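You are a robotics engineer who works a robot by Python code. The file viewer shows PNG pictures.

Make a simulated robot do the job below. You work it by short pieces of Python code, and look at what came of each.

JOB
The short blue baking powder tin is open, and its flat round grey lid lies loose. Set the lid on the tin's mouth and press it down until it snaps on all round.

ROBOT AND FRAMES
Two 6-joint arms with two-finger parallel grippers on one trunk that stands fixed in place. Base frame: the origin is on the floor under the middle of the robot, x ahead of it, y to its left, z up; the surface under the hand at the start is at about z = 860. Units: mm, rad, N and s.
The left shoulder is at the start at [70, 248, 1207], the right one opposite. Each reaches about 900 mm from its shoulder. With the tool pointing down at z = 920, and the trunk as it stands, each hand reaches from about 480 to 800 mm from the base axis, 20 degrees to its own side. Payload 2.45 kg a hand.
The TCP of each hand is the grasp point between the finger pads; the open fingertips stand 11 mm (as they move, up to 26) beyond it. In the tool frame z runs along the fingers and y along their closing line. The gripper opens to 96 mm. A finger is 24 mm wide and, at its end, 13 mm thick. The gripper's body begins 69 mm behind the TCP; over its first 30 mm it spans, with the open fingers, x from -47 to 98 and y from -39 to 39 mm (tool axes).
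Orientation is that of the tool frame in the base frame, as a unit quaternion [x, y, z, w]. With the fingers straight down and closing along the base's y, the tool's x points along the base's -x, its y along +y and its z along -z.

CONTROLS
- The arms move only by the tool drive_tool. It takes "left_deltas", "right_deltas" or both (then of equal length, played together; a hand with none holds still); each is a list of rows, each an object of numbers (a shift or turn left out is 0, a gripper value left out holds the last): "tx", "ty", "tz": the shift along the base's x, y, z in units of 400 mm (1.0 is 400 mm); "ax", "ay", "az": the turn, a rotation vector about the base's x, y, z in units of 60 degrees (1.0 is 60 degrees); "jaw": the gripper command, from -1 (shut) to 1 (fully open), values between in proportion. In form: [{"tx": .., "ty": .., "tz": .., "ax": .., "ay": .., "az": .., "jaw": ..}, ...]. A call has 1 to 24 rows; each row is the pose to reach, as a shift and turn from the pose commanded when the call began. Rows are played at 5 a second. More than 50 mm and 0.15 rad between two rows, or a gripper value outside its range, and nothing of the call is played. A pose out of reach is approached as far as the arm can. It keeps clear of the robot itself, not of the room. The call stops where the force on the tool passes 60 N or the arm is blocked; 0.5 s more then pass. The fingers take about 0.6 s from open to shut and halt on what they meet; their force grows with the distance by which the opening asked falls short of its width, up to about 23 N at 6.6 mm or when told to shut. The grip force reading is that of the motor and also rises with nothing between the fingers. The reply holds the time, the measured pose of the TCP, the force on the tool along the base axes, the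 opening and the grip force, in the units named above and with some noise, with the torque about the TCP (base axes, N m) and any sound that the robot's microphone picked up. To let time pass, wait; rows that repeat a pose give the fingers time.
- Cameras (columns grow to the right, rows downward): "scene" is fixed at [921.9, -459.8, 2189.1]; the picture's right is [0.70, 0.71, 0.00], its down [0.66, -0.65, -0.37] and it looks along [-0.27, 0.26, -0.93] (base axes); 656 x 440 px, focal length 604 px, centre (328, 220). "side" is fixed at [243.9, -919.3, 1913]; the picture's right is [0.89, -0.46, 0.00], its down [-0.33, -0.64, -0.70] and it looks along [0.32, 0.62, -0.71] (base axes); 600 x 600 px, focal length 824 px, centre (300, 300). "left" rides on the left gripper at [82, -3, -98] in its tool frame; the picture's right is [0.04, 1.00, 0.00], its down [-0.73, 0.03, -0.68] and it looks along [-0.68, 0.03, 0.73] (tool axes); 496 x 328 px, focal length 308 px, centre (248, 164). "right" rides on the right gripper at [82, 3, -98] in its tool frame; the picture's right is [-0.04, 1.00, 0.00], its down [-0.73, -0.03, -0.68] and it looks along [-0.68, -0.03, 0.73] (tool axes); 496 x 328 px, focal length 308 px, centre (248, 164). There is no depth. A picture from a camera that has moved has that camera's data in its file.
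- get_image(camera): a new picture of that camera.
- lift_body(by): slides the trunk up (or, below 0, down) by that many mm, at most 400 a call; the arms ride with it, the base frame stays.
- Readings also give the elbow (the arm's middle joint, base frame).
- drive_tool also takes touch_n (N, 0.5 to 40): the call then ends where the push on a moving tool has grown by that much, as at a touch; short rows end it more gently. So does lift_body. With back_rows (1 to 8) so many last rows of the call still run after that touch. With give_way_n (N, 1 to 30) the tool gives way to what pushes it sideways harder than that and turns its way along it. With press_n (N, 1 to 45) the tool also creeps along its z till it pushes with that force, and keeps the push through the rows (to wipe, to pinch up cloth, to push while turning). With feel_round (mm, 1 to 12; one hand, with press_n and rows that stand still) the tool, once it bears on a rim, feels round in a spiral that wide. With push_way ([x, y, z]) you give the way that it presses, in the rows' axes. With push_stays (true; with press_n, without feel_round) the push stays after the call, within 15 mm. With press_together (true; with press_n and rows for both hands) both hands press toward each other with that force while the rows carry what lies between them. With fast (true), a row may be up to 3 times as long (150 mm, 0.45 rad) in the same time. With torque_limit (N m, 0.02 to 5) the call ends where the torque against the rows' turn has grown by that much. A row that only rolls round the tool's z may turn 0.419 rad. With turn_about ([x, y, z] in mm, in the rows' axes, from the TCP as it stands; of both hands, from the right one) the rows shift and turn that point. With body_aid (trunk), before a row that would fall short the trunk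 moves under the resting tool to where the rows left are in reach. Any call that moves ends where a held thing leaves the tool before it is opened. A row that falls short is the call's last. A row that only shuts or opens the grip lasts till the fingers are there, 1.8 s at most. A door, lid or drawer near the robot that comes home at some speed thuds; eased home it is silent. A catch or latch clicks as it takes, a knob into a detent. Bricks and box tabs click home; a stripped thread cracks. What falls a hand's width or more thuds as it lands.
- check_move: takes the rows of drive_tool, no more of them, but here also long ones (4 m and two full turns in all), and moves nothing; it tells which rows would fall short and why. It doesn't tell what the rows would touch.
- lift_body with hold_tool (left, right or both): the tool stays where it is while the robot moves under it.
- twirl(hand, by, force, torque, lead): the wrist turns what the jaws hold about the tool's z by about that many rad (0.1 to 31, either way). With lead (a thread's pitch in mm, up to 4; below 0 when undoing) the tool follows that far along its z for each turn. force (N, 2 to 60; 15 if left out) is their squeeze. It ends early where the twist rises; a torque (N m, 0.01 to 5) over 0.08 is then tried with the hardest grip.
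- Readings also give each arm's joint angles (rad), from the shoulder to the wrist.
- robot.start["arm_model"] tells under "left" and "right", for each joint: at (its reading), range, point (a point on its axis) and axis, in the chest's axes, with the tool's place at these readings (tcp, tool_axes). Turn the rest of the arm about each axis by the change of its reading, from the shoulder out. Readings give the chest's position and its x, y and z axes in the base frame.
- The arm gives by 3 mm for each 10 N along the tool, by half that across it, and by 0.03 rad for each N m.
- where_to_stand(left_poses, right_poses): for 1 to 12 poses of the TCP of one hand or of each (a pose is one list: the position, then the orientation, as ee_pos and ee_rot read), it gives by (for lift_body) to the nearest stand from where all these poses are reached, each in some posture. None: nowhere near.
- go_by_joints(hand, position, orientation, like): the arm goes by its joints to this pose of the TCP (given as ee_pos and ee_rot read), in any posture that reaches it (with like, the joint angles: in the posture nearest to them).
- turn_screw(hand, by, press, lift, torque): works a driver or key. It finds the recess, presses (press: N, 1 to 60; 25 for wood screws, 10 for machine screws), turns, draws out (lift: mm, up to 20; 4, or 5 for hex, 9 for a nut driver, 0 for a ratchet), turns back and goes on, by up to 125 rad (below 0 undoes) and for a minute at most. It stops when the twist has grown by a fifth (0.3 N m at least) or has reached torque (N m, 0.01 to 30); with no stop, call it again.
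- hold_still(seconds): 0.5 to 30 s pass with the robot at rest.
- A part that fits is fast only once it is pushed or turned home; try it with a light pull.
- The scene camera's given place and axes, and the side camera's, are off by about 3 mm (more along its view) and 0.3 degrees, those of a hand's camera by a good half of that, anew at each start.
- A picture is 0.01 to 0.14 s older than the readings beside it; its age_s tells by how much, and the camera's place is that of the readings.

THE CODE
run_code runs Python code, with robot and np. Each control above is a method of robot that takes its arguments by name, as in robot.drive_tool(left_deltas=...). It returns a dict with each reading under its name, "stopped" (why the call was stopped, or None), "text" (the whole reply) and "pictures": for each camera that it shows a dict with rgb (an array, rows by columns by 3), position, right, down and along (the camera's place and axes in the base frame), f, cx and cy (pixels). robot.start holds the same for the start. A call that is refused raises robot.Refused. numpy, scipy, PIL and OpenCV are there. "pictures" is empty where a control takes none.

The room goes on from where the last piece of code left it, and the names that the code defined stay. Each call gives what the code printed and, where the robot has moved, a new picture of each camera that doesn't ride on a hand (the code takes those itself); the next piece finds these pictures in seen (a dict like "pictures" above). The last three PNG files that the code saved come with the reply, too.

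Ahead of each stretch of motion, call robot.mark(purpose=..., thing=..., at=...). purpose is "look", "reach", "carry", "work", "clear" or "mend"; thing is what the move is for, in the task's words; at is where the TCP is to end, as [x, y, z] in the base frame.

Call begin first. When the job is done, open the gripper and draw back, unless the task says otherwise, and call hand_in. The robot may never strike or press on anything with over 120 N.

Request:
begin()

```text
The code runs in /workdir/runs/start0.
clock: 0.0
left_ee_pos: [563.6, 248.2, 1166.5]
left_ee_rot: [0.0, 1.0, -0.001, -0.001]
left_contact_force: [-0.5, 0.6, 0.6]
left_moment: [0.0, 0.0, 0.04]
left_grip_width: 96.2
left_gripper_force: 0.1
left_joint angles: [2.632, 0.0, 0.0, 1.641, 0.0, -0.988, 0.0]
left_elbow: [280.6, 246.8, 1517.8]
right_ee_pos: [680.5, -248.4, 1010.0]
right_ee_rot: [0.0, 1.0, 0.001, 0.0]
right_contact_force: [0.3, -0.5, -0.7]
right_moment: [0.02, 0.01, -0.01]
right_grip_width: 95.9
right_gripper_force: 0.0
right_joint angles: [2.128, 0.0, 0.0, 1.192, 0.0, -0.932, 0.0]
right_elbow: [403.8, -249.3, 1380.3]
trunk travel left (down, up): [-692.0, 148.0]
chest position: [5.2, 0.2, 1207.2]
chest axes: [[1.0, 0.0, -0.0044], [0.0, 1.0, 0.0], [0.0044, 0.0, 1.0]]
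at 0 s; pictures: scene, side
```

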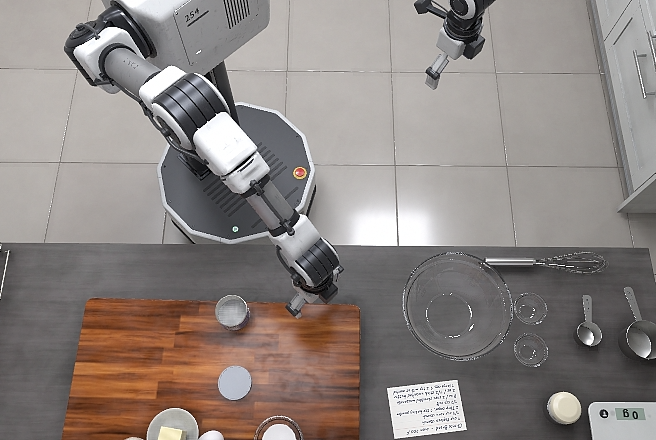

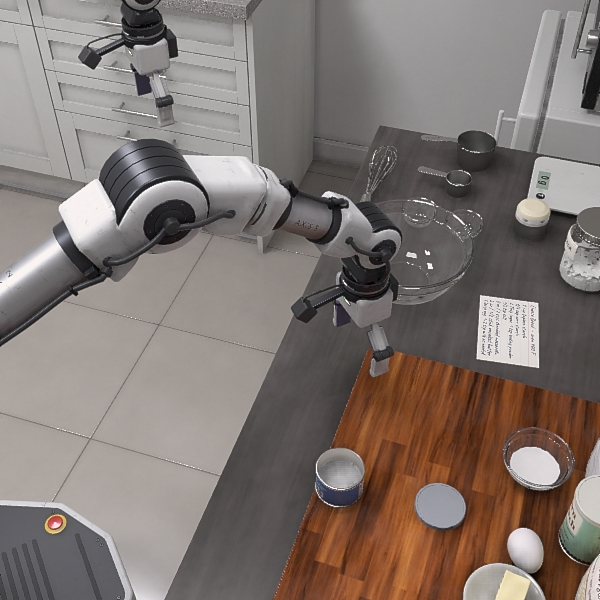

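```python
from PIL import Image
import cv2, json
print({k:v for k,v in robot.start.items() if k not in ('pictures',)})
P=robot.start['pictures']
for k,p in P.items(): print(k,{a:b for a,b in p.items() if a!='rgb'})
def crop(p,box,s,name):
    im=Image.fromarray(p['rgb']).crop(box); im=im.resize((im.width*s,im.height*s),Image.BICUBIC); im.save(name)
crop(P['scene'],(195,280,275,415),8,'a.png')
crop(P['side'],(300,435,480,545),6,'b.png')
r=robot.get_image(camera='right'); print(r['text']); R0=r['pictures']['right']
print({a:b for a,b in R0.items() if a!='rgb'})
crop(R0,(0,0,496,328),2,'c.png')
```

```text
{'stopped': None, 'text': 'clock: 0.0\nleft_ee_pos: [563.6, 248.2, 1166.5]\nleft_ee_rot: [0.0, 1.0, -0.001, -0.001]\nleft_contact_force: [-0.5, 0.6, 0.6]\nleft_moment: [0.0, 0.0, 0.04]\nleft_grip_width: 96.2\nleft_gripper_force: 0.1\nleft_joint angles: [2.632, 0.0, 0.0, 1.641, 0.0, -0.988, 0.0]\nleft_elbow: [280.6, 246.8, 1517.8]\nright_ee_pos: [680.5, -248.4, 1010.0]\nright_ee_rot: [0.0, 1.0, 0.001, 0.0]\nright_contact_force: [0.3, -0.5, -0.7]\nright_moment: [0.02, 0.01, -0.01]\nright_grip_width: 95.9\nright_gripper_force: 0.0\nright_joint angles: [2.128, 0.0, 0.0, 1.192, 0.0, -0.932, 0.0]\nright_elbow: [403.8, -249.3, 1380.3]\ntrunk travel left (down, up): [-692.0, 148.0]\nchest position: [5.2, 0.2, 1207.2]\nchest axes: [[1.0, 0.0, -0.0044], [0.0, 1.0, 0.0], [0.0044, 0.0, 1.0]]', 'clock': 0.0, 'left_ee_pos': [563.6, 248.2, 1166.5], 'left_ee_rot': [0.0, 1.0, -0.001, -0.001], 'left_contact_force': [-0.5, 0.6, 0.6], 'left_moment': [0.0, 0.0, 0.04], 'left_grip_width': 96.2, 'left_gripper_force': 0.1, 'left_joint angles': [2.632, 0.0, 0.0, 1.641, 0.0, -0.988, 0.0], 'left_elbow': [280.6, 246.8, 1517.8], 'right_ee_pos': [680.5, -248.4, 1010.0], 'right_ee_rot': [0.0, 1.0, 0.001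, 0.0], 'right_contact_force': [0.3, -0.5, -0.7], 'right_moment': [0.02, 0.01, -0.01], 'right_grip_width': 95.9, 'right_gripper_force': 0.0, 'right_joint angles': [2.128, 0.0, 0.0, 1.192, 0.0, -0.932, 0.0], 'right_elbow': [403.8, -249.3, 1380.3], 'trunk travel left (down, up)': [-692.0, 148.0], 'chest position': [5.2, 0.2, 1207.2], 'chest axes': [[1.0, 0.0, -0.0044], [0.0, 1.0, 0.0], [0.0044, 0.0, 1.0]], 'arm_model': {'left': {'at': [2.63178, 0.00017, 0.0, 1.64113, 0.0, -0.98716, 0.0], 'range': [[-1.15192, 2.96706], [-0.40143, 2.56563], [0.0, 0.0], [0.03491, 2.51327], [-2.86234, 2.86234], [-2.00713, 2.00713], [-3.00197, 3.00197]], 'point': [[64.6, 175.9, 0.5], [64.6, 248.2, 0.5], [119.2, 248.3, 99.2], [273.7, 248.3, 314.4], [374.1, 248.3, 286.1], [551.6, 248.3, 170.9], [552.0, 248.3, 115.9]], 'axis': [[0.0, -1.0, 0.0], [-0.875, 0.0, 0.4841], [0.0, 0.0, 0.0], [0.0, 1.0, -0.0001], [-0.8388, 0.0, 0.5444], [0.0, -1.0, 0.0001], [-0.0079, 0.0001, 1.0]], 'slides': [False, False, False, False, False, False, False], 'tcp': [553.2, 248.3, -35.7], 'tool_axes': [[-1.0, 0.0, -0.0079], [0.0, 1.0, -0.0001], [0.0079, -0.0001, -1.0]]}, 'right': {'at': [2.12703, 0.0, 0.0, 1.19136, -0.00017, -0.93218, 0.0], 'range': [[-1.15192, 2.96706], [-0.40143, 2.56563], [0.0, 0.0], [0.03491, 2.51327], [-2.86234, 2.86234], [-2.00713, 2.00713], [-3.00197, 3.00197]], 'point': [[64.6, -175.9, 0.5], [64.6, -248.2, 0.5], [160.1, -248.2, 60.5], [399.4, -248.2, 174.1], [498.1, -248.2, 140.4], [669.0, -248.3, 15.7], [669.4, -248.3, -39.3]], 'axis': [[0.0, -1.0, 0.0], [0.5318, 0.0, -0.8469], [0.0, 0.0, 0.0], [0.0001, 1.0, 0.0], [0.8076, 0.0, -0.5897], [0.0, -1.0, 0.0001], [0.0079, -0.0001, -1.0]], 'slides': [False, False, False, False, False, False, False], 'tcp': [670.6, -248.3, -190.9], 'tool_axes': [[-1.0, 0.0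, -0.0079], [0.0, 1.0, -0.0001], [0.0079, -0.0001, -1.0]]}}}
scene {'position': array([ 921.9, -459.8, 2189.1]), 'right': array([0.7011, 0.713 , 0.    ]), 'down': array([ 0.6618, -0.6508, -0.372 ]), 'along': array([-0.2653,  0.2608, -0.9282]), 'f': 604.4, 'cx': 328.0, 'cy': 220.0, 'age_s': 0.028}
right {'position': array([ 597.4, -245.4, 1107.6]), 'right': array([ 0.0396,  0.9992, -0.0011]), 'down': array([ 0.7344, -0.0284,  0.6781]), 'along': array([ 0.6776, -0.0276, -0.735 ]), 'f': 308.4, 'cx': 248.0, 'cy': 164.0, 'age_s': 0.02}
left {'position': array([ 482.1,  246. , 1263.8]), 'right': array([-4.030e-02,  9.992e-01, -5.000e-04]), 'down': array([0.7337, 0.0299, 0.6788]), 'along': array([ 0.6783,  0.027 , -0.7343]), 'f': 308.4, 'cx': 248.0, 'cy': 164.0, 'age_s': 0.021}
side {'position': array([ 243.9, -919.3, 1913. ]), 'right': array([ 0.8901, -0.4557,  0.    ]), 'down': array([-0.3256, -0.636 , -0.6997]), 'along': array([ 0.3188,  0.6228, -0.7144]), 'f': 824.2, 'cx': 300.0, 'cy': 300.0, 'age_s': 0.017}
taken
{'position': array([ 597.4, -245.4, 1107.6]), 'right': array([ 0.0396,  0.9992, -0.0011]), 'down': array([ 0.7344, -0.0284,  0.6781]), 'along': array([ 0.6776, -0.0276, -0.735 ]), 'f': 308.4, 'cx': 248.0, 'cy': 164.0, 'age_s': 0.02}
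at 0 s; pictures: a.png, b.png, c.png
```

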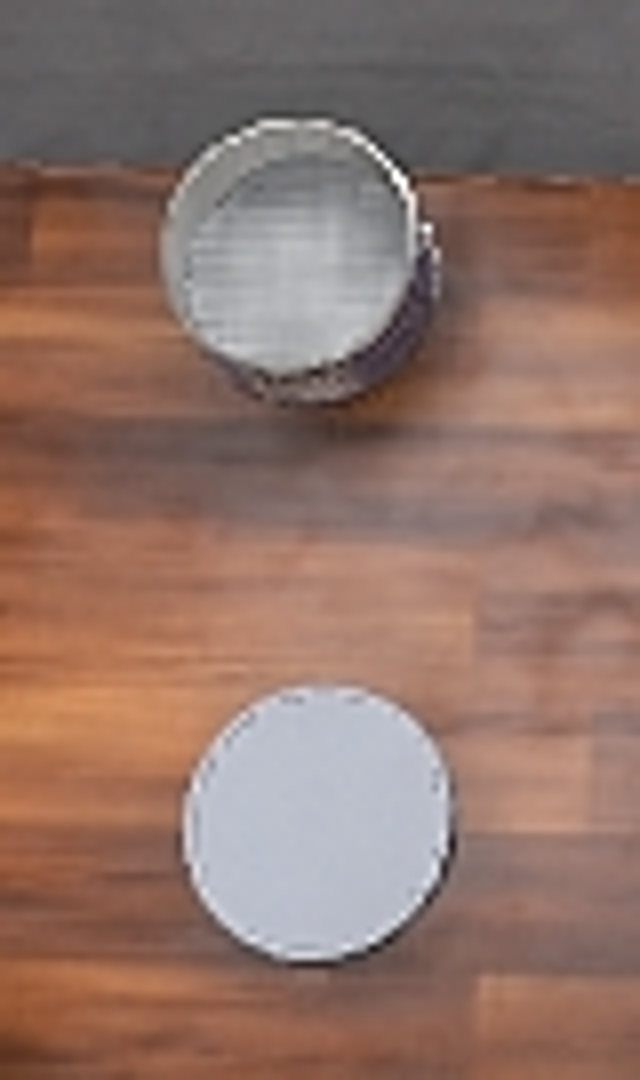

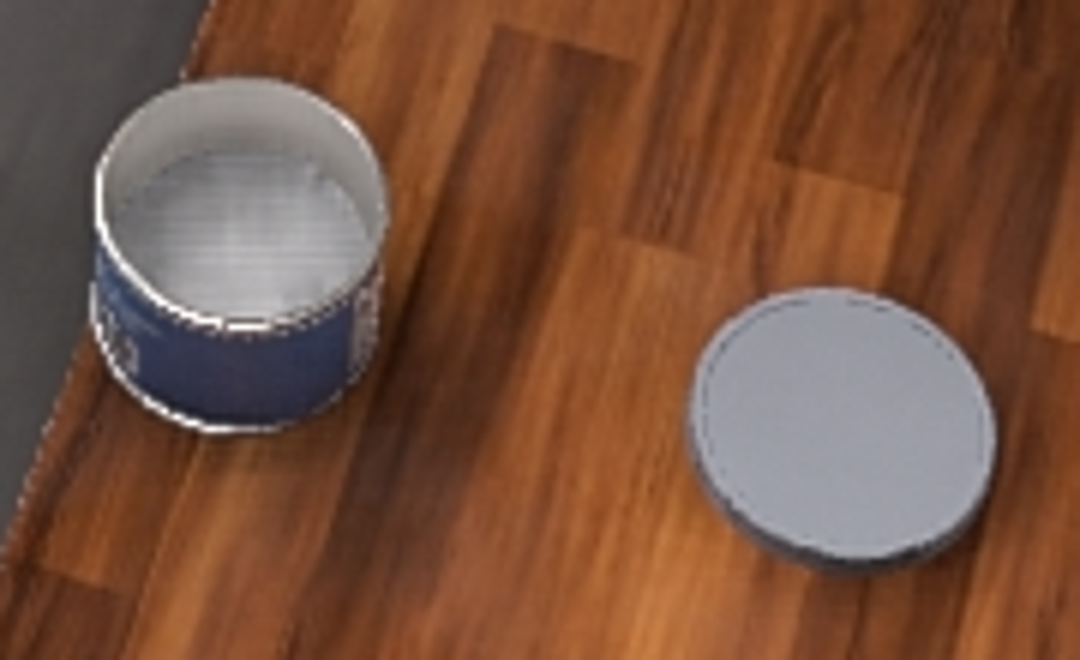

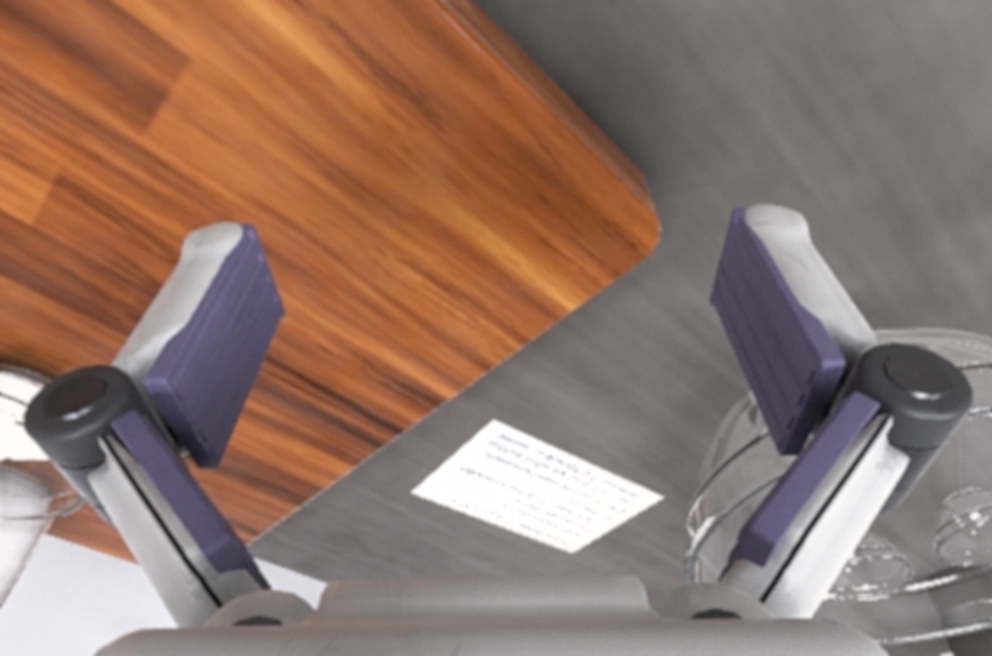

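```python
from scipy.optimize import least_squares
from scipy.spatial.transform import Rotation as Rot
from scipy.ndimage import map_coordinates
def ray(p,u,v):
    d=p['along']+p['right']*(u-p['cx'])/p['f']+p['down']*(v-p['cy'])/p['f']; return d/np.linalg.norm(d)
def proj(p,X):
    d=np.atleast_2d(X)-p['position']; z=d@p['along']
    return np.stack([p['cx']+p['f']*(d@p['right'])/z,p['cy']+p['f']*(d@p['down'])/z],1)
def onz(p,u,v,z):
    d=ray(p,u,v); return p['position']+d*(z-p['position'][2])/d[2]
def tri(obs):
    A=np.zeros((3,3));b=np.zeros(3)
    for p,u,v in obs:
        d=ray(p,u,v);M=np.eye(3)-np.outer(d,d);A+=M;b+=M@p['position']
    X=np.linalg.solve(A,b); return X,[proj(p,X)[0]-[u,v] for p,u,v in obs]
sc,sd=P['scene'],P['side']
a=lambda x,y:(sc,195+x/8,280+y/8)
b=lambda x,y:(sd,300+x/6,435+y/6)
print('tin',tri([a(290,246),b(242,204)]))
print('lid',tri([a(318,822),b(843,424)]))
def fitc(obs,x0):
    def f(x): return [np.linalg.norm(onz(p,u,v,x[2])[:2]-x[:2])-x[3] for p,u,v in obs]
    s=least_squares(f,x0); return s.x,np.round(s.fun,1)
print(fitc([a(295,117),a(161,250),a(420,240),a(285,376),a(200,155),a(382,155),b(240,76),b(95,195),b(389,210),b(240,333),b(340,112),b(140,292)],[550,-480,920,36]))
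print(fitc([a(325,682),a(183,828),a(453,815),a(310,962),b(830,287),b(690,415),b(996,435),b(855,561)],[650,-550,870,38]))
# board corner, paper
print(tri([(sc,360,305.5),(R0,330,118)]))
print(tri([(sc,387.5,387.5),(sd,477,358.5),(R0,246.5,209.5)]))
print(tri([(sc,457.5,380),(sd,480,295.5),(R0,332,248.5)]))
print(tri([(sc,467,430),(sd,538,302.5),(R0,286,276.5)]))
```

```text
tin (array([ 573.32205707, -397.62095816,  958.93563236]), [array([ 0.06092241, -0.62828939]), array([0.81303075, 0.44492279])])
lid (array([ 679.86008049, -488.73084746,  919.36830276]), [array([ 0.12542628, -0.79823622]), array([1.05203532, 0.53478841])])
(array([ 573.32986747, -397.82251308,  959.95763835,   33.35649587]), array([-0.5, -0.2,  0.3,  1.8,  0.1, -1.3,  1.1,  1. , -1.7, -0.4, -0.4,
        0. ]))
(array([ 679.77558793, -488.46482832,  920.52917863,   34.59008901]), array([-1.4,  0.1, -0.4,  1.7,  0.9,  1.2, -1.7, -0.3]))
(array([ 744.18533196, -185.66552812,  895.25684618]), [array([ 0.45641408, -0.63247014]), array([-2.15273771, -0.02241338])])
(array([ 907.3740948 , -262.28800847,  861.73441397]), [array([ 1.83169017, -0.54640962]), array([-2.05818698,  2.59652505]), array([-1.91265834,  2.90482026])])
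(array([1000.76128112, -142.66224953,  861.41837161]), [array([ 1.92572656, -1.35316671]), array([-1.46846817,  1.94069634]), array([-2.77155281,  1.83550802])])
(array([1081.4088854 , -205.49568927,  862.17503797]), [array([ 2.10566041, -1.252741  ]), array([-1.16369084,  2.34160415]), array([-1.94102763,  1.74025165])])
at 0 s; pictures: none, as the robot has not moved
```

```python
def rows_to(d,rv=(0,0,0),jaw0=None,jaw1=None,n=None,step=32):
    d=np.array(d,float);rv=np.array(rv,float)
    if n is None: n=int(max(3,np.ceil(np.linalg.norm(d)*1.5/step),np.ceil(np.linalg.norm(rv)*1.5/0.12)))
    out=[]
    for i in range(1,n+1):
        t=i/n;s=t*t*(3-2*t)
        r=dict(zip(('tx','ty','tz'),map(float,d*s/400)));r.update(zip(('ax','ay','az'),map(float,rv*s/(np.pi/3))))
        if jaw1 is not None: r['jaw']=float(jaw0+(jaw1-jaw0)*s)
        out.append(r)
    return out
J=lambda w:w/48-1
p0=np.array(robot.start['right_ee_pos'])
W=[[680,-489,985],[680,-489,928],[680,-489,1000],[573,-398,1020],[573,-398,970]]
print(robot.check_move(right_deltas=[dict(zip(('tx','ty','tz'),map(float,(np.array(w)-p0)/400))) for w in W])['text'])
print(robot.where_to_stand(right_poses=[w+[0,1,0,0] for w in W])['text'])
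print('egg',onz(sd,525,549,935),'bowl',onz(sd,538,457,950),'butter',onz(sc,173,433,945))
print('tin bottom',onz(sd,300+232/6,435+432/6,910),onz(sd,300+240/6,435+333/6,959))
print('lid bottom',onz(sd,300+850/6,435+577/6,910),onz(sd,300+855/6,435+561/6,919))
```

```text
every row is in reach
by: None
egg [ 733.4590503 -595.7728761  935.       ] bowl [ 827.60310418 -498.89885649  950.        ] butter [ 673.06755589 -637.61603662  945.        ]
tin bottom [ 558.03264641 -421.60589555  910.        ] [ 556.12886771 -425.29014263  959.        ]
lid bottom [ 662.95658248 -516.08220044  910.        ] [ 662.36888783 -516.95691127  919.        ]
at 0 s; pictures: scene, side
```

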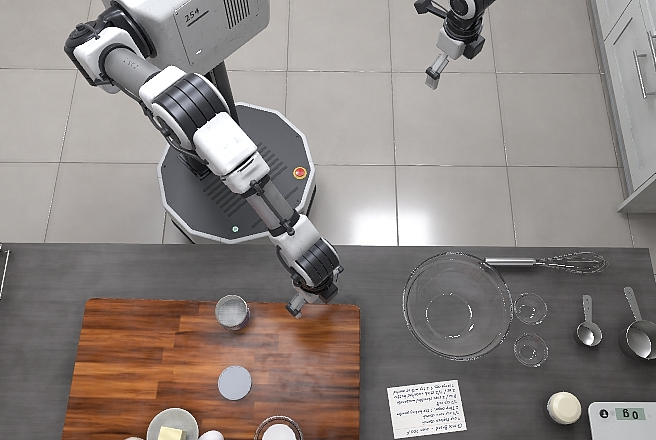

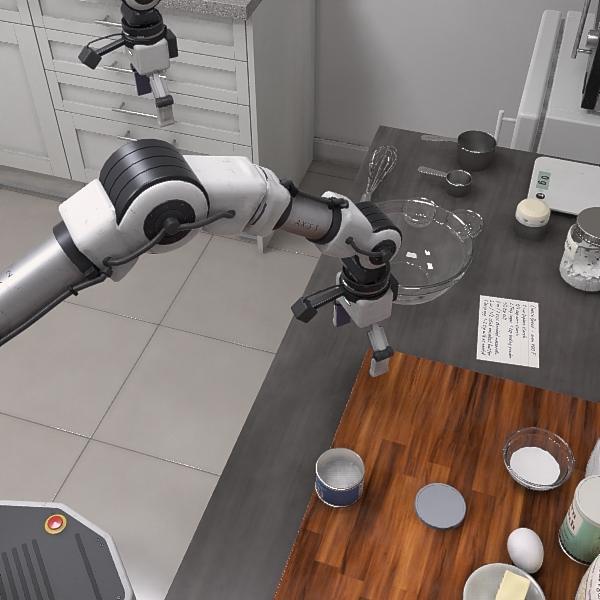

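```python
for w in W:
    r=robot.where_to_stand(right_poses=[w+[0,1,0,0]]); print(w,r['text'])
rows=rows_to(np.array([680,-489,975])-p0,jaw0=1,jaw1=J(84))
print(len(rows),robot.check_move(right_deltas=rows)['text'])
for e in (10,20,30,40):
    print(e,robot.check_move(right_deltas=[dict(zip(('tx','ty','tz'),map(float,(np.array([680+e,-489,930])-p0)/400)))])['text'])
```

```text
[680, -489, 985] by: None
[680, -489, 928] by: None
[680, -489, 1000] by: None
[573, -398, 1020] by: 0.0
[573, -398, 970] by: 0.0
12 every row is in reach
10 every row is in reach
20 every row is in reach
30 every row is in reach
40 right hand would fall short: row 1 (row 1: the arm is stretched; short by 10.0 mm and 0.0 rad; the last pose is in reach with the trunk moved by -50.0 mm; with body_aid the robot looks for a place from which the rows are in reach)
at 0 s; pictures: scene, side
```

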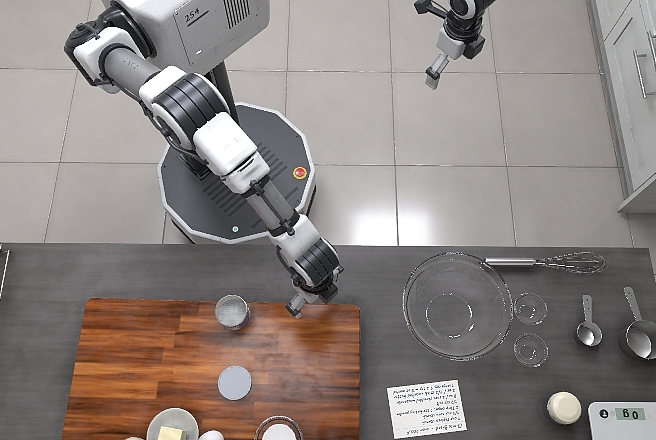

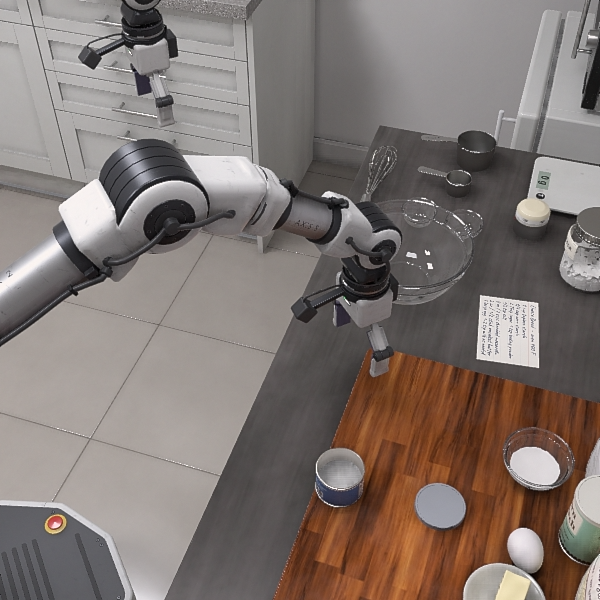

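```python
def show(r):
    print('stopped:',r['stopped']); print('\n'.join(l for l in r['text'].split('\n') if not l.startswith('left_') and not l.startswith('chest axes')))
robot.mark(purpose='reach',thing='grey lid',at=[680,-489,932])
r1=robot.drive_tool(right_deltas=rows); show(r1)
R1=robot.get_image(camera='right')['pictures']['right']
print({a:b for a,b in R1.items() if a!='rgb'})
crop(R1,(0,0,496,328),3,'c.png')
```

```text
stopped: None
clock: 3.5
right_ee_pos: [675.7, -487.3, 976.7]
right_ee_rot: [-0.001, 1.0, -0.002, -0.001]
right_contact_force: [0.6, 0.7, -0.1]
right_moment: [0.0, -0.01, 0.0]
right_grip_width: 85.5
right_gripper_force: 0.2
right_joint angles: [1.97, 0.412, 0.0, 0.892, -0.183, -1.051, -0.293]
right_elbow: [398.6, -397.9, 1314.5]
right joints allow a turn about the tool's z of: [3.316, -2.618]
trunk travel left (down, up): [-692.0, 148.0]
chest position: [5.7, -1.1, 1206.9]
{'position': array([ 595. , -484.6, 1072.9]), 'right': array([ 0.037 ,  0.9993, -0.0033]), 'down': array([ 0.7347, -0.0251,  0.6779]), 'along': array([ 0.6773, -0.0276, -0.7352]), 'f': 308.4, 'cx': 248.0, 'cy': 164.0, 'age_s': 0.047}
at 4 s; pictures: scene, side, c.png
```

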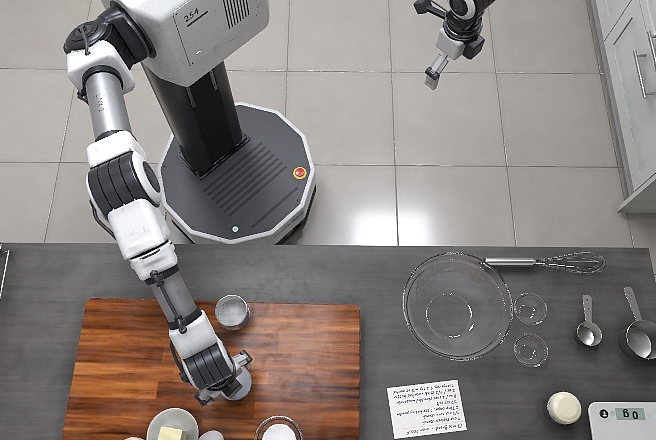

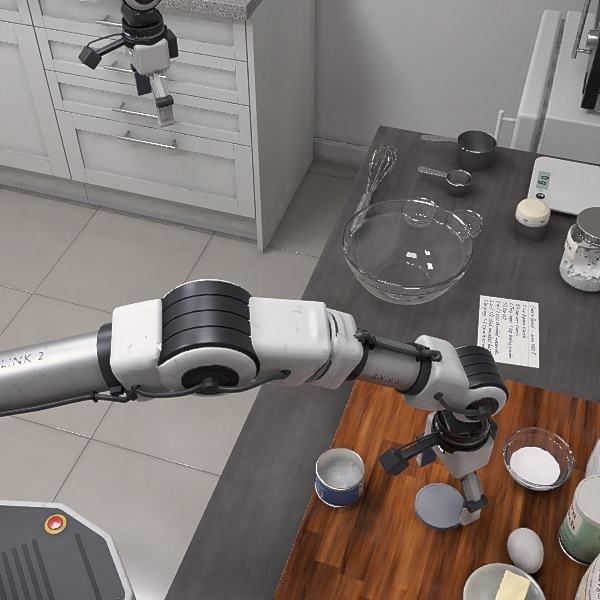

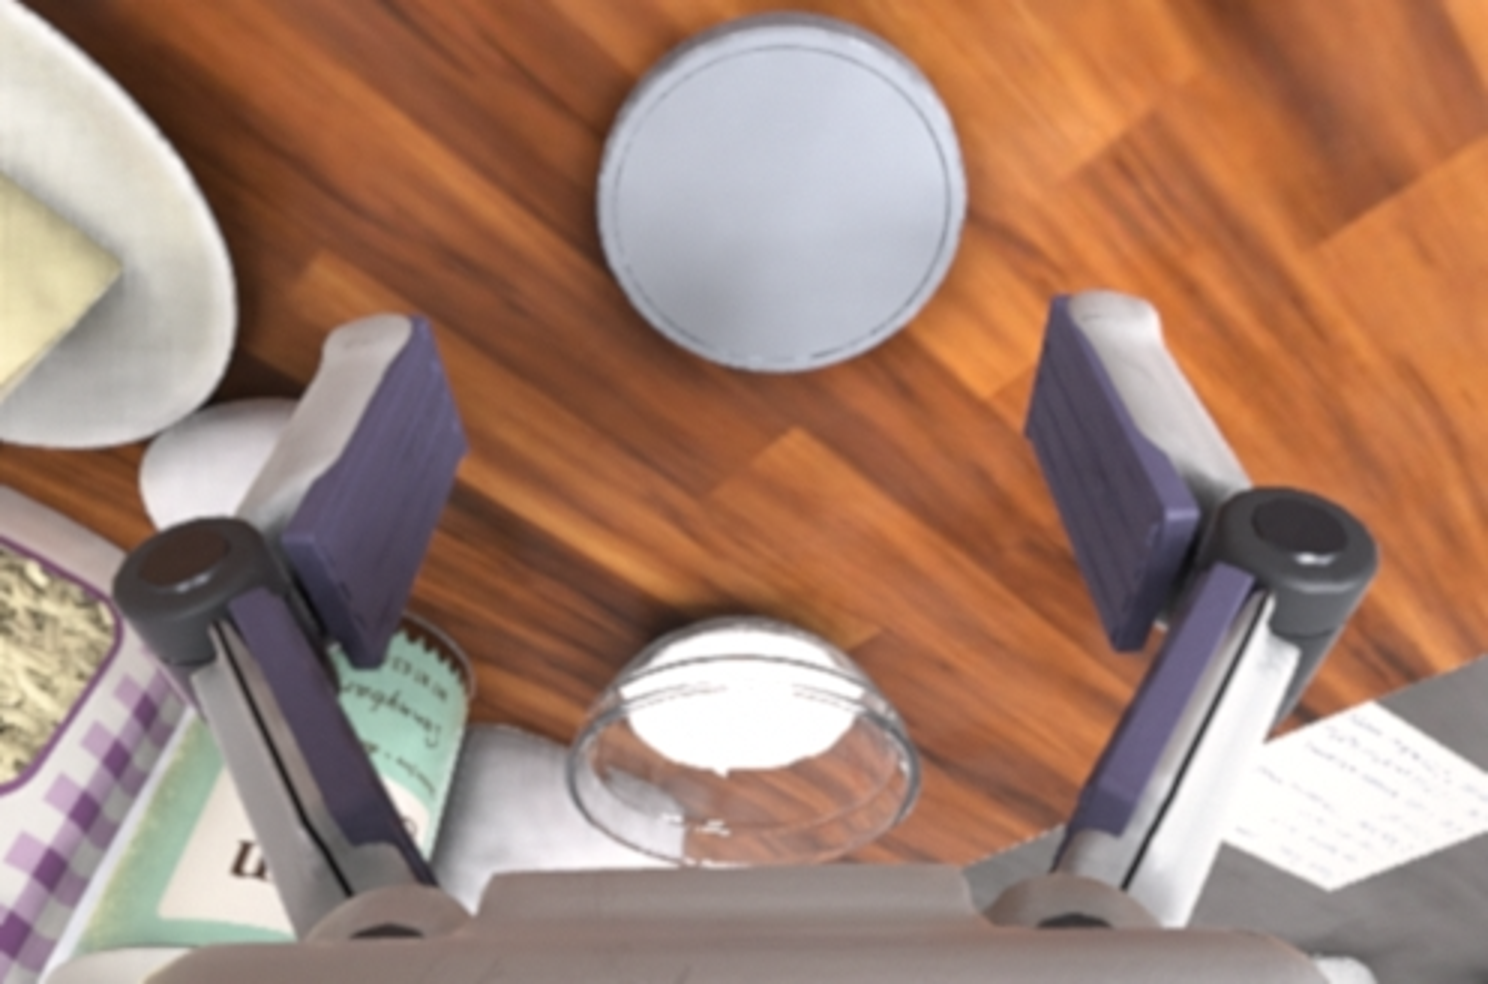

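```python
def edges(p,c,z,r0,angs,feat,w=4,sign=-1):
    F=feat(p['rgb'].astype(float)); out=[]
    for t in angs:
        rr=np.linspace(r0-w,r0+w,81)
        X=np.stack([c[0]+rr*np.cos(t),c[1]+rr*np.sin(t),np.full_like(rr,z)],1)
        uv=proj(p,X); v=map_coordinates(F,[uv[:,1]-.5,uv[:,0]-.5],order=3,mode='nearest')
        g=np.gradient(v)*sign; i=np.argmax(g[2:-2])+2; out.append((p,uv[i,0],uv[i,1]))
    return out
blue=lambda I:I[...,2]
def fitz(obs,z,x0):
    f=lambda x:[np.linalg.norm(onz(p,u,v,z)[:2]-x[:2])-x[2] for p,u,v in obs]
    s=least_squares(f,x0,loss='soft_l1',f_scale=.3); return np.round(s.x,2),round(float(np.std(s.fun)),2)
eh=edges(R1,(679,-488),920,35,np.radians(np.arange(-110,111,5)),blue)
es=edges(sc,(680,-489),920,35,np.radians(np.arange(0,360,10)),blue,w=6)
ed=edges(sd,(680,-489),920,35,np.radians(np.arange(0,360,10)),blue,w=6)
for z in (916,918,920,922,924):
    print(z,fitz(eh,z,[680,-489,35]),fitz(es,z,[680,-489,35]),fitz(ed,z,[680,-489,35]))
for z in (908,910,912,914): print('near bottom',onz(R1,790/3,11/3,z))
# fingertips
def tips(p,L,Rr,w):
    dl,dr=ray(p,*L),ray(p,*Rr); dl/=-dl[2]; dr/=-dr[2]; h=w/np.linalg.norm(dl-dr)
    return dl*h,dr*h
print(tips(R0,(252/2,226/2),(735/2,208/2),96),tips(R0,(285/2,315/2),(711/2,300/2),96))
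print(tips(R1,(427/3,318/3),(1054/3,296/3),85),tips(R1,(468/3,448/3),(1025/3,430/3),85))
r=robot.get_image(camera='right'); print(r.keys(), r['pictures']['right']['position'])
```

```text
916 (array([ 680.22, -488.46,   37.7 ]), 2.44) (array([ 679.81, -489.93,   34.22]), 0.29) (array([ 680.86, -484.99,   34.42]), 0.3)
918 (array([ 679.13, -488.41,   37.22]), 2.41) (array([ 680.19, -489.88,   34.17]), 0.29) (array([ 679.99, -485.86,   34.35]), 0.3)
920 (array([ 678.05, -488.36,   36.74]), 2.38) (array([ 680.57, -489.84,   34.11]), 0.29) (array([ 679.11, -486.73,   34.29]), 0.3)
922 (array([ 676.96, -488.31,   36.26]), 2.34) (array([ 680.96, -489.79,   34.06]), 0.29) (array([ 678.23, -487.6 ,   34.22]), 0.29)
924 (array([ 675.88, -488.26,   35.78]), 2.31) (array([ 681.34, -489.74,   34.01]), 0.29) (array([ 677.36, -488.47,   34.15]), 0.29)
near bottom [ 640.04952131 -479.27410165  908.        ]
near bottom [ 639.50313537 -479.33869715  910.        ]
near bottom [ 638.95674942 -479.40329264  912.        ]
near bottom [ 638.41036347 -479.46788813  914.        ]
(array([  66.98594783,  -51.82730758, -104.93706594]), array([  66.54989557,   44.17170209, -104.93706594])) (array([  91.08518479,  -51.79614443, -105.1769727 ]), array([  90.33716741,   44.2009413 , -105.1769727 ]))
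(array([  66.65873676,  -46.25005537, -109.09025068]), array([  66.21094903,   38.74876513, -109.09025068])) (array([  89.92800361,  -46.22467999, -109.17682409]), array([  89.2968733 ,   38.77297689, -109.17682409]))
dict_keys(['stopped', 'text', 'taken', 'pictures']) [ 595.  -484.6 1072.9]
at 4 s; pictures: none, as the robot has not moved
```

```python
eh=edges(R1,(676,-485),920,35,np.radians(np.arange(-110,111,5)),blue,w=8)
for z in (912,914,916,918,920,922,924):
    print(z,fitz(eh,z,[680,-489,35]))
def overlay(p,obs,box,s,name,circles=()):
    im=np.array(Image.fromarray(p['rgb']).crop(box).resize(((box[2]-box[0])*s,(box[3]-box[1])*s),Image.BICUBIC))
    for _,u,v in obs: cv2.circle(im,(int((u-box[0])*s),int((v-box[1])*s)),2,(0,255,0),-1)
    for c in circles:
        t=np.linspace(0,2*np.pi,90); uv=proj(p,np.stack([c[0]+c[3]*np.cos(t),c[1]+c[3]*np.sin(t),c[2]+0*t],1))
        for u,v in uv: cv2.circle(im,(int((u-box[0])*s),int((v-box[1])*s)),1,(255,0,0),-1)
    Image.fromarray(im).save(name)
eb=edges(R1,(674,-484),912,35,np.radians(np.arange(140,221,5)),lambda I:I[...,2]-.5*I[...,0],w=5)
overlay(R1,eh+eb,(180,0,340,140),7,'c.png')
c,_=fitz(eh,920,[680,-489,35])
for z in (906,908,910,912,914): print(z,np.mean([np.linalg.norm(onz(p,u,v,z)[:2]-c[:2]) for p,u,v in eb]))
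```

```text
912 (array([ 675.45, -481.47,   33.98]), 0.39)
914 (array([ 674.45, -481.51,   33.56]), 0.39)
916 (array([ 673.45, -481.55,   33.14]), 0.38)
918 (array([ 672.45, -481.59,   32.72]), 0.38)
920 (array([ 671.45, -481.63,   32.29]), 0.37)
922 (array([ 670.45, -481.67,   31.87]), 0.37)
924 (array([ 669.45, -481.71,   31.45]), 0.36)
906 31.152413244670537
908 31.58849554419247
910 32.030146609296416
912 32.47717854165418
914 32.92940781038008
at 4 s; pictures: c.png
```

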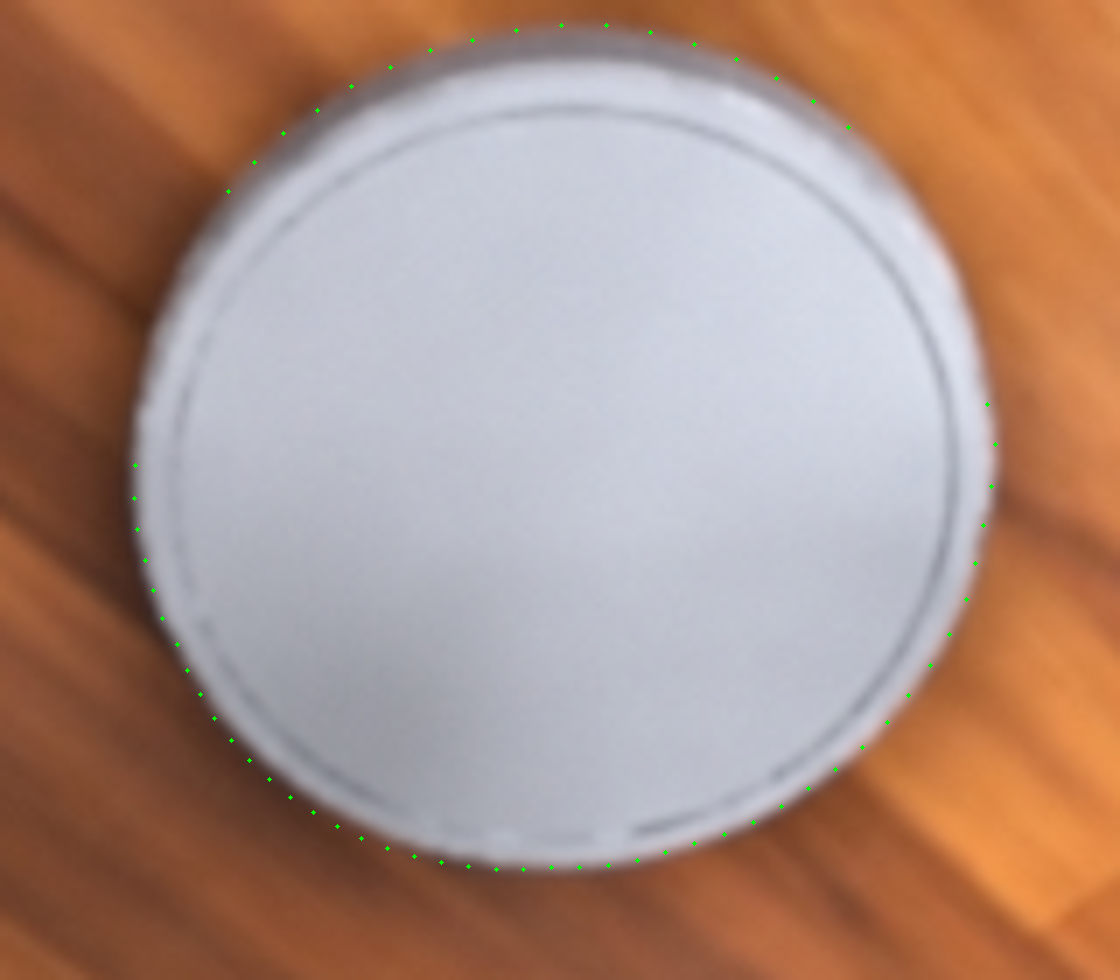

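```python
robot.mark(purpose='reach',thing='grey lid',at=[677,-482,923])
r2=robot.drive_tool(right_deltas=rows_to([-1,6.3,-47],n=6)); show(r2)
R2=robot.get_image(camera='right')['pictures']['right']
print({a:b for a,b in R2.items() if a!='rgb'})
crop(R2,(0,0,496,328),3,'c.png')
eh2=edges(R2,(676.5,-481.5),910,34.5,np.radians(np.arange(-110,111,5)),blue,w=4)
for z in (904,906,908,910,912,914):
    print(z,fitz(eh,z,[680,-489,35]),fitz(eh2,z,[680,-489,35]))
```

```text
stopped: None
clock: 5.1
right_ee_pos: [677.1, -483.5, 928.8]
right_ee_rot: [-0.001, 1.0, -0.002, -0.001]
right_contact_force: [0.3, 0.7, 1.1]
right_moment: [-0.03, 0.01, 0.03]
right_grip_width: 85.5
right_gripper_force: 0.1
right_joint angles: [1.885, 0.4, 0.0, 0.876, -0.148, -0.986, -0.302]
right_elbow: [408.7, -395.9, 1284.9]
right joints allow a turn about the tool's z of: [3.316, -2.618]
trunk travel left (down, up): [-692.0, 148.0]
chest position: [6.0, -1.2, 1206.9]
{'position': array([ 594.6, -480.2, 1025.6]), 'right': array([ 0.0393,  0.9993, -0.0035]), 'down': array([ 0.7355, -0.0266,  0.6771]), 'along': array([ 0.6764, -0.0291, -0.736 ]), 'f': 308.4, 'cx': 248.0, 'cy': 164.0, 'age_s': 0.041}
904 (array([ 679.44, -481.31,   35.67]), 0.41) (array([ 678.6 , -481.99,   35.54]), 0.12)
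906 (array([ 678.45, -481.35,   35.25]), 0.41) (array([ 677.22, -481.96,   34.96]), 0.12)
908 (array([ 677.45, -481.39,   34.83]), 0.4) (array([ 675.84, -481.93,   34.37]), 0.12)
910 (array([ 676.45, -481.43,   34.4 ]), 0.4) (array([ 674.46, -481.9 ,   33.79]), 0.12)
912 (array([ 675.45, -481.47,   33.98]), 0.39) (array([ 673.07, -481.87,   33.2 ]), 0.11)
914 (array([ 674.45, -481.51,   33.56]), 0.39) (array([ 671.69, -481.84,   32.62]), 0.11)
at 5 s; pictures: scene, side, c.png
```

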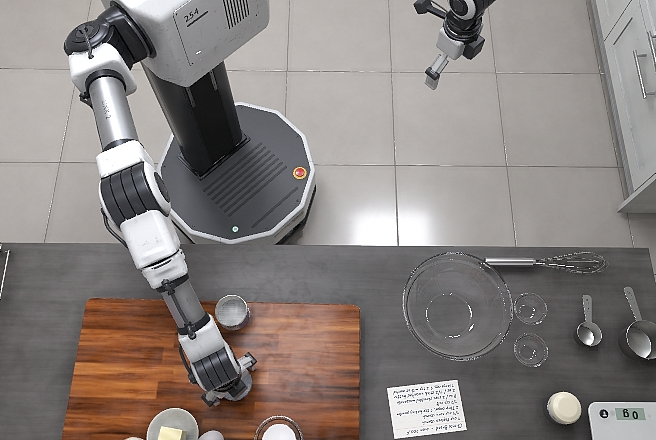

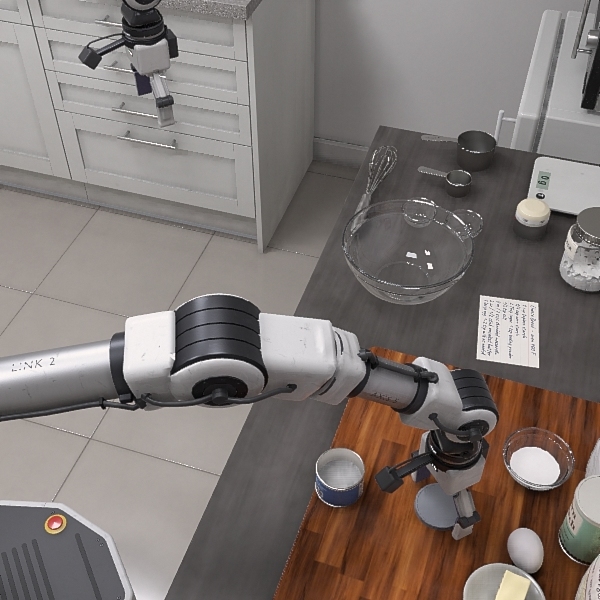

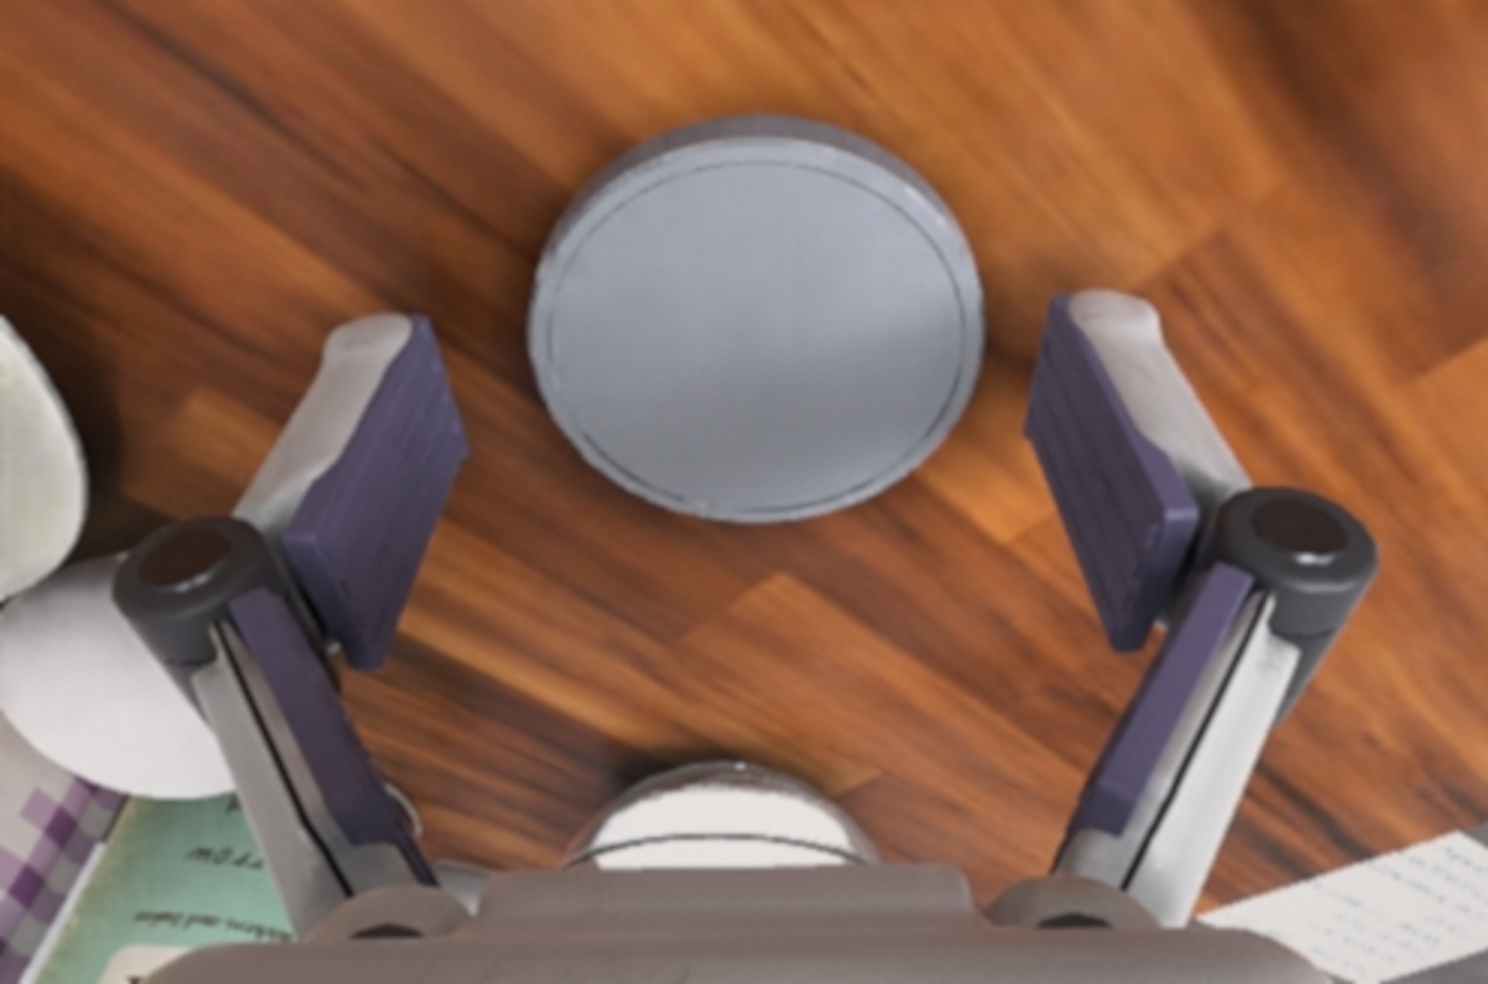

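```python
def ray(p,u,v):
    k=p.get('k',0.); x=(u-p['cx'])/p['f']; y=(v-p['cy'])/p['f']; s=1+k*(x*x+y*y)
    d=p['along']+p['right']*x*s+p['down']*y*s; return d/np.linalg.norm(d)
def proj(p,X):
    k=p.get('k',0.); d=np.atleast_2d(X)-p['position']; z=d@p['along']; xu=(d@p['right'])/z; yu=(d@p['down'])/z
    x,y=xu,yu
    for _ in range(12):
        s=1+k*(x*x+y*y); x,y=xu/s,yu/s
    return np.stack([p['cx']+p['f']*x,p['cy']+p['f']*y],1)
def ortho(p,z,xs,ys):
    X,Y=np.meshgrid(xs,ys,indexing='ij'); uv=proj(p,np.stack([X.ravel(),Y.ravel(),0*X.ravel()+z],1))
    return np.stack([map_coordinates(p['rgb'][...,c].astype(float),[uv[:,1]-.5,uv[:,0]-.5],order=1).reshape(X.shape) for c in range(3)],-1)
xs=np.arange(620,830,.5); ys=np.arange(-620,-340,.5)
R1['k']=R2['k']=0.
o1,o2=ortho(R1,899,xs,ys),ortho(R2,899,xs,ys)
wood=lambda o:(o[...,0]>1.5*o[...,2])&(o[...,0]>50)
m=wood(o1)&wood(o2)
from scipy.ndimage import gaussian_filter as gf
hp=lambda o:(gf(np.log(o[...,:2].sum(-1)+10),1)-gf(np.log(o[...,:2].sum(-1)+10),5)).astype(np.float32)
h1,h2=hp(o1),hp(o2); M=[]
for i in range(36,len(xs)-36,14):
  for j in range(36,len(ys)-36,14):
    if not m[i-26:i+27,j-26:j+27].all(): continue
    c=cv2.matchTemplate(h2[i-30:i+31,j-30:j+31],h1[i-20:i+21,j-20:j+21],cv2.TM_CCOEFF_NORMED)
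    c=cv2.resize(c,None,fx=9,fy=9,interpolation=cv2.INTER_CUBIC); a_,b_=np.unravel_index(c.argmax(),c.shape)
    if c.max()<.75: continue
    di,dj=(a_-4)/9-10,(b_-4)/9-10
    M.append((proj(R1,[xs[i],ys[j],899])[0],proj(R2,[xs[i]+di*.5,ys[j]+dj*.5,899])[0]))
print(len(M))
def f(x):
    R1['k']=R2['k']=x[0]
    e=[(onz(R1,*u1,x[1])-onz(R2,*u2,x[1]))[:2]+x[6:8] for u1,u2 in M]
    return np.r_[np.ravel(e),[np.linalg.norm(onz(p,u,v,x[4])[:2]+(x[6:8] if p is R1 else 0)-x[2:4])-x[5] for p,u,v in eh+eh2],x[6:8]*.5]
s=least_squares(f,[0.05,899,677,-482,908,35,0,0],loss='soft_l1',f_scale=.3); print(np.round(s.x,3),np.std(f(s.x)))
print(tips(R0,(252/2,226/2),(735/2,208/2),96)); R0['k']=s.x[0]
print(tips(R0,(252/2,226/2),(735/2,208/2),96),tips(R0,(285/2,315/2),(711/2,300/2),96))
print(tips(R2,(427/3,318/3),(1054/3,296/3),85.5),tips(R2,(468/3,448/3),(1025/3,430/3),85.5))
for z in (904,906,908,910,912):
    print(z,fitz(eh,z,[680,-489,35]),fitz(eh2,z,[680,-489,35]))
```

```text
185
[-0.00000e+00  8.96293e+02  6.79640e+02 -4.82150e+02  9.02484e+02
  3.59840e+01 -5.51000e-01 -1.06700e+00] 0.22534092039705417
(array([  66.98594783,  -51.82730758, -104.93706594]), array([  66.54989557,   44.17170209, -104.93706594]))
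(array([  66.98635372,  -51.82732394, -104.93750609]), array([  66.55030124,   44.17168574, -104.93750609])) (array([  91.08548277,  -51.79615864, -105.17729619]), array([  90.33746592,   44.2009271 , -105.17729619]))
(array([  66.81523334,  -46.6759882 , -109.80337666]), array([  66.55384056,   38.82361223, -109.80337666])) (array([  90.22199985,  -46.70000184, -109.91686045]), array([  89.77361333,   38.79882242, -109.91686045]))
904 (array([ 679.44, -481.31,   35.67]), 0.41) (array([ 678.6 , -481.99,   35.54]), 0.12)
906 (array([ 678.45, -481.35,   35.25]), 0.41) (array([ 677.22, -481.96,   34.96]), 0.12)
908 (array([ 677.45, -481.39,   34.83]), 0.4) (array([ 675.84, -481.93,   34.37]), 0.12)
910 (array([ 676.45, -481.43,   34.4 ]), 0.4) (array([ 674.46, -481.9 ,   33.79]), 0.12)
912 (array([ 675.45, -481.47,   33.98]), 0.39) (array([ 673.07, -481.87,   33.2 ]), 0.11)
at 5 s; pictures: none, as the robot has not moved
```

```python
R0['k']=R1['k']=R2['k']=0.
for z in (894,896,898): print(z,onz(R2,768/3,115/3,z))
robot.mark(purpose='reach',thing='grey lid',at=[682,-481.5,915])
rows=rows_to([5,2,-13.7],n=4)
last=rows[-1]
rows+= [dict(last,jaw=J(76)),dict(last,jaw=J(68)),dict(last,jaw=-1.0)]
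r3=robot.drive_tool(right_deltas=rows); show(r3)
R3=robot.get_image(camera='right')['pictures']['right']
print({a:b for a,b in R3.items() if a!='rgb'})
crop(R3,(0,0,496,328),3,'c.png'); crop(seen['side'],(390,450,500,560),8,'b.png')
```

```text
894 [ 643.71854589 -479.20374515  894.        ]
896 [ 642.97206343 -479.2188858   896.        ]
898 [ 642.22558097 -479.23402645  898.        ]
stopped: None
clock: 7.8
right_ee_pos: [682.1, -479.2, 920.9]
right_ee_rot: [-0.001, 1.0, 0.0, 0.0]
right_contact_force: [-1.8, 0.7, 7.9]
right_mean force: [-1.35, 0.76, 7.9]
right_moment: [-0.01, 0.06, -0.01]
right_grip_width: 70.6
right_gripper_force: 22.4
right_joint angles: [1.84, 0.389, 0.0, 0.819, -0.119, -1.002, -0.316]
right_elbow: [411.5, -393.2, 1271.5]
right joints allow a turn about the tool's z of: [3.316, -2.618]
trunk travel left (down, up): [-692.0, 148.0]
chest position: [4.3, -0.1, 1206.9]
{'position': array([ 598.9, -477.1, 1018. ]), 'right': array([3.850e-02, 9.993e-01, 6.000e-04]), 'down': array([ 0.7339, -0.0287,  0.6786]), 'along': array([ 0.6782, -0.0257, -0.7345]), 'f': 308.4, 'cx': 248.0, 'cy': 164.0, 'age_s': 0.046}
at 8 s; pictures: scene, side, c.png, b.png
```

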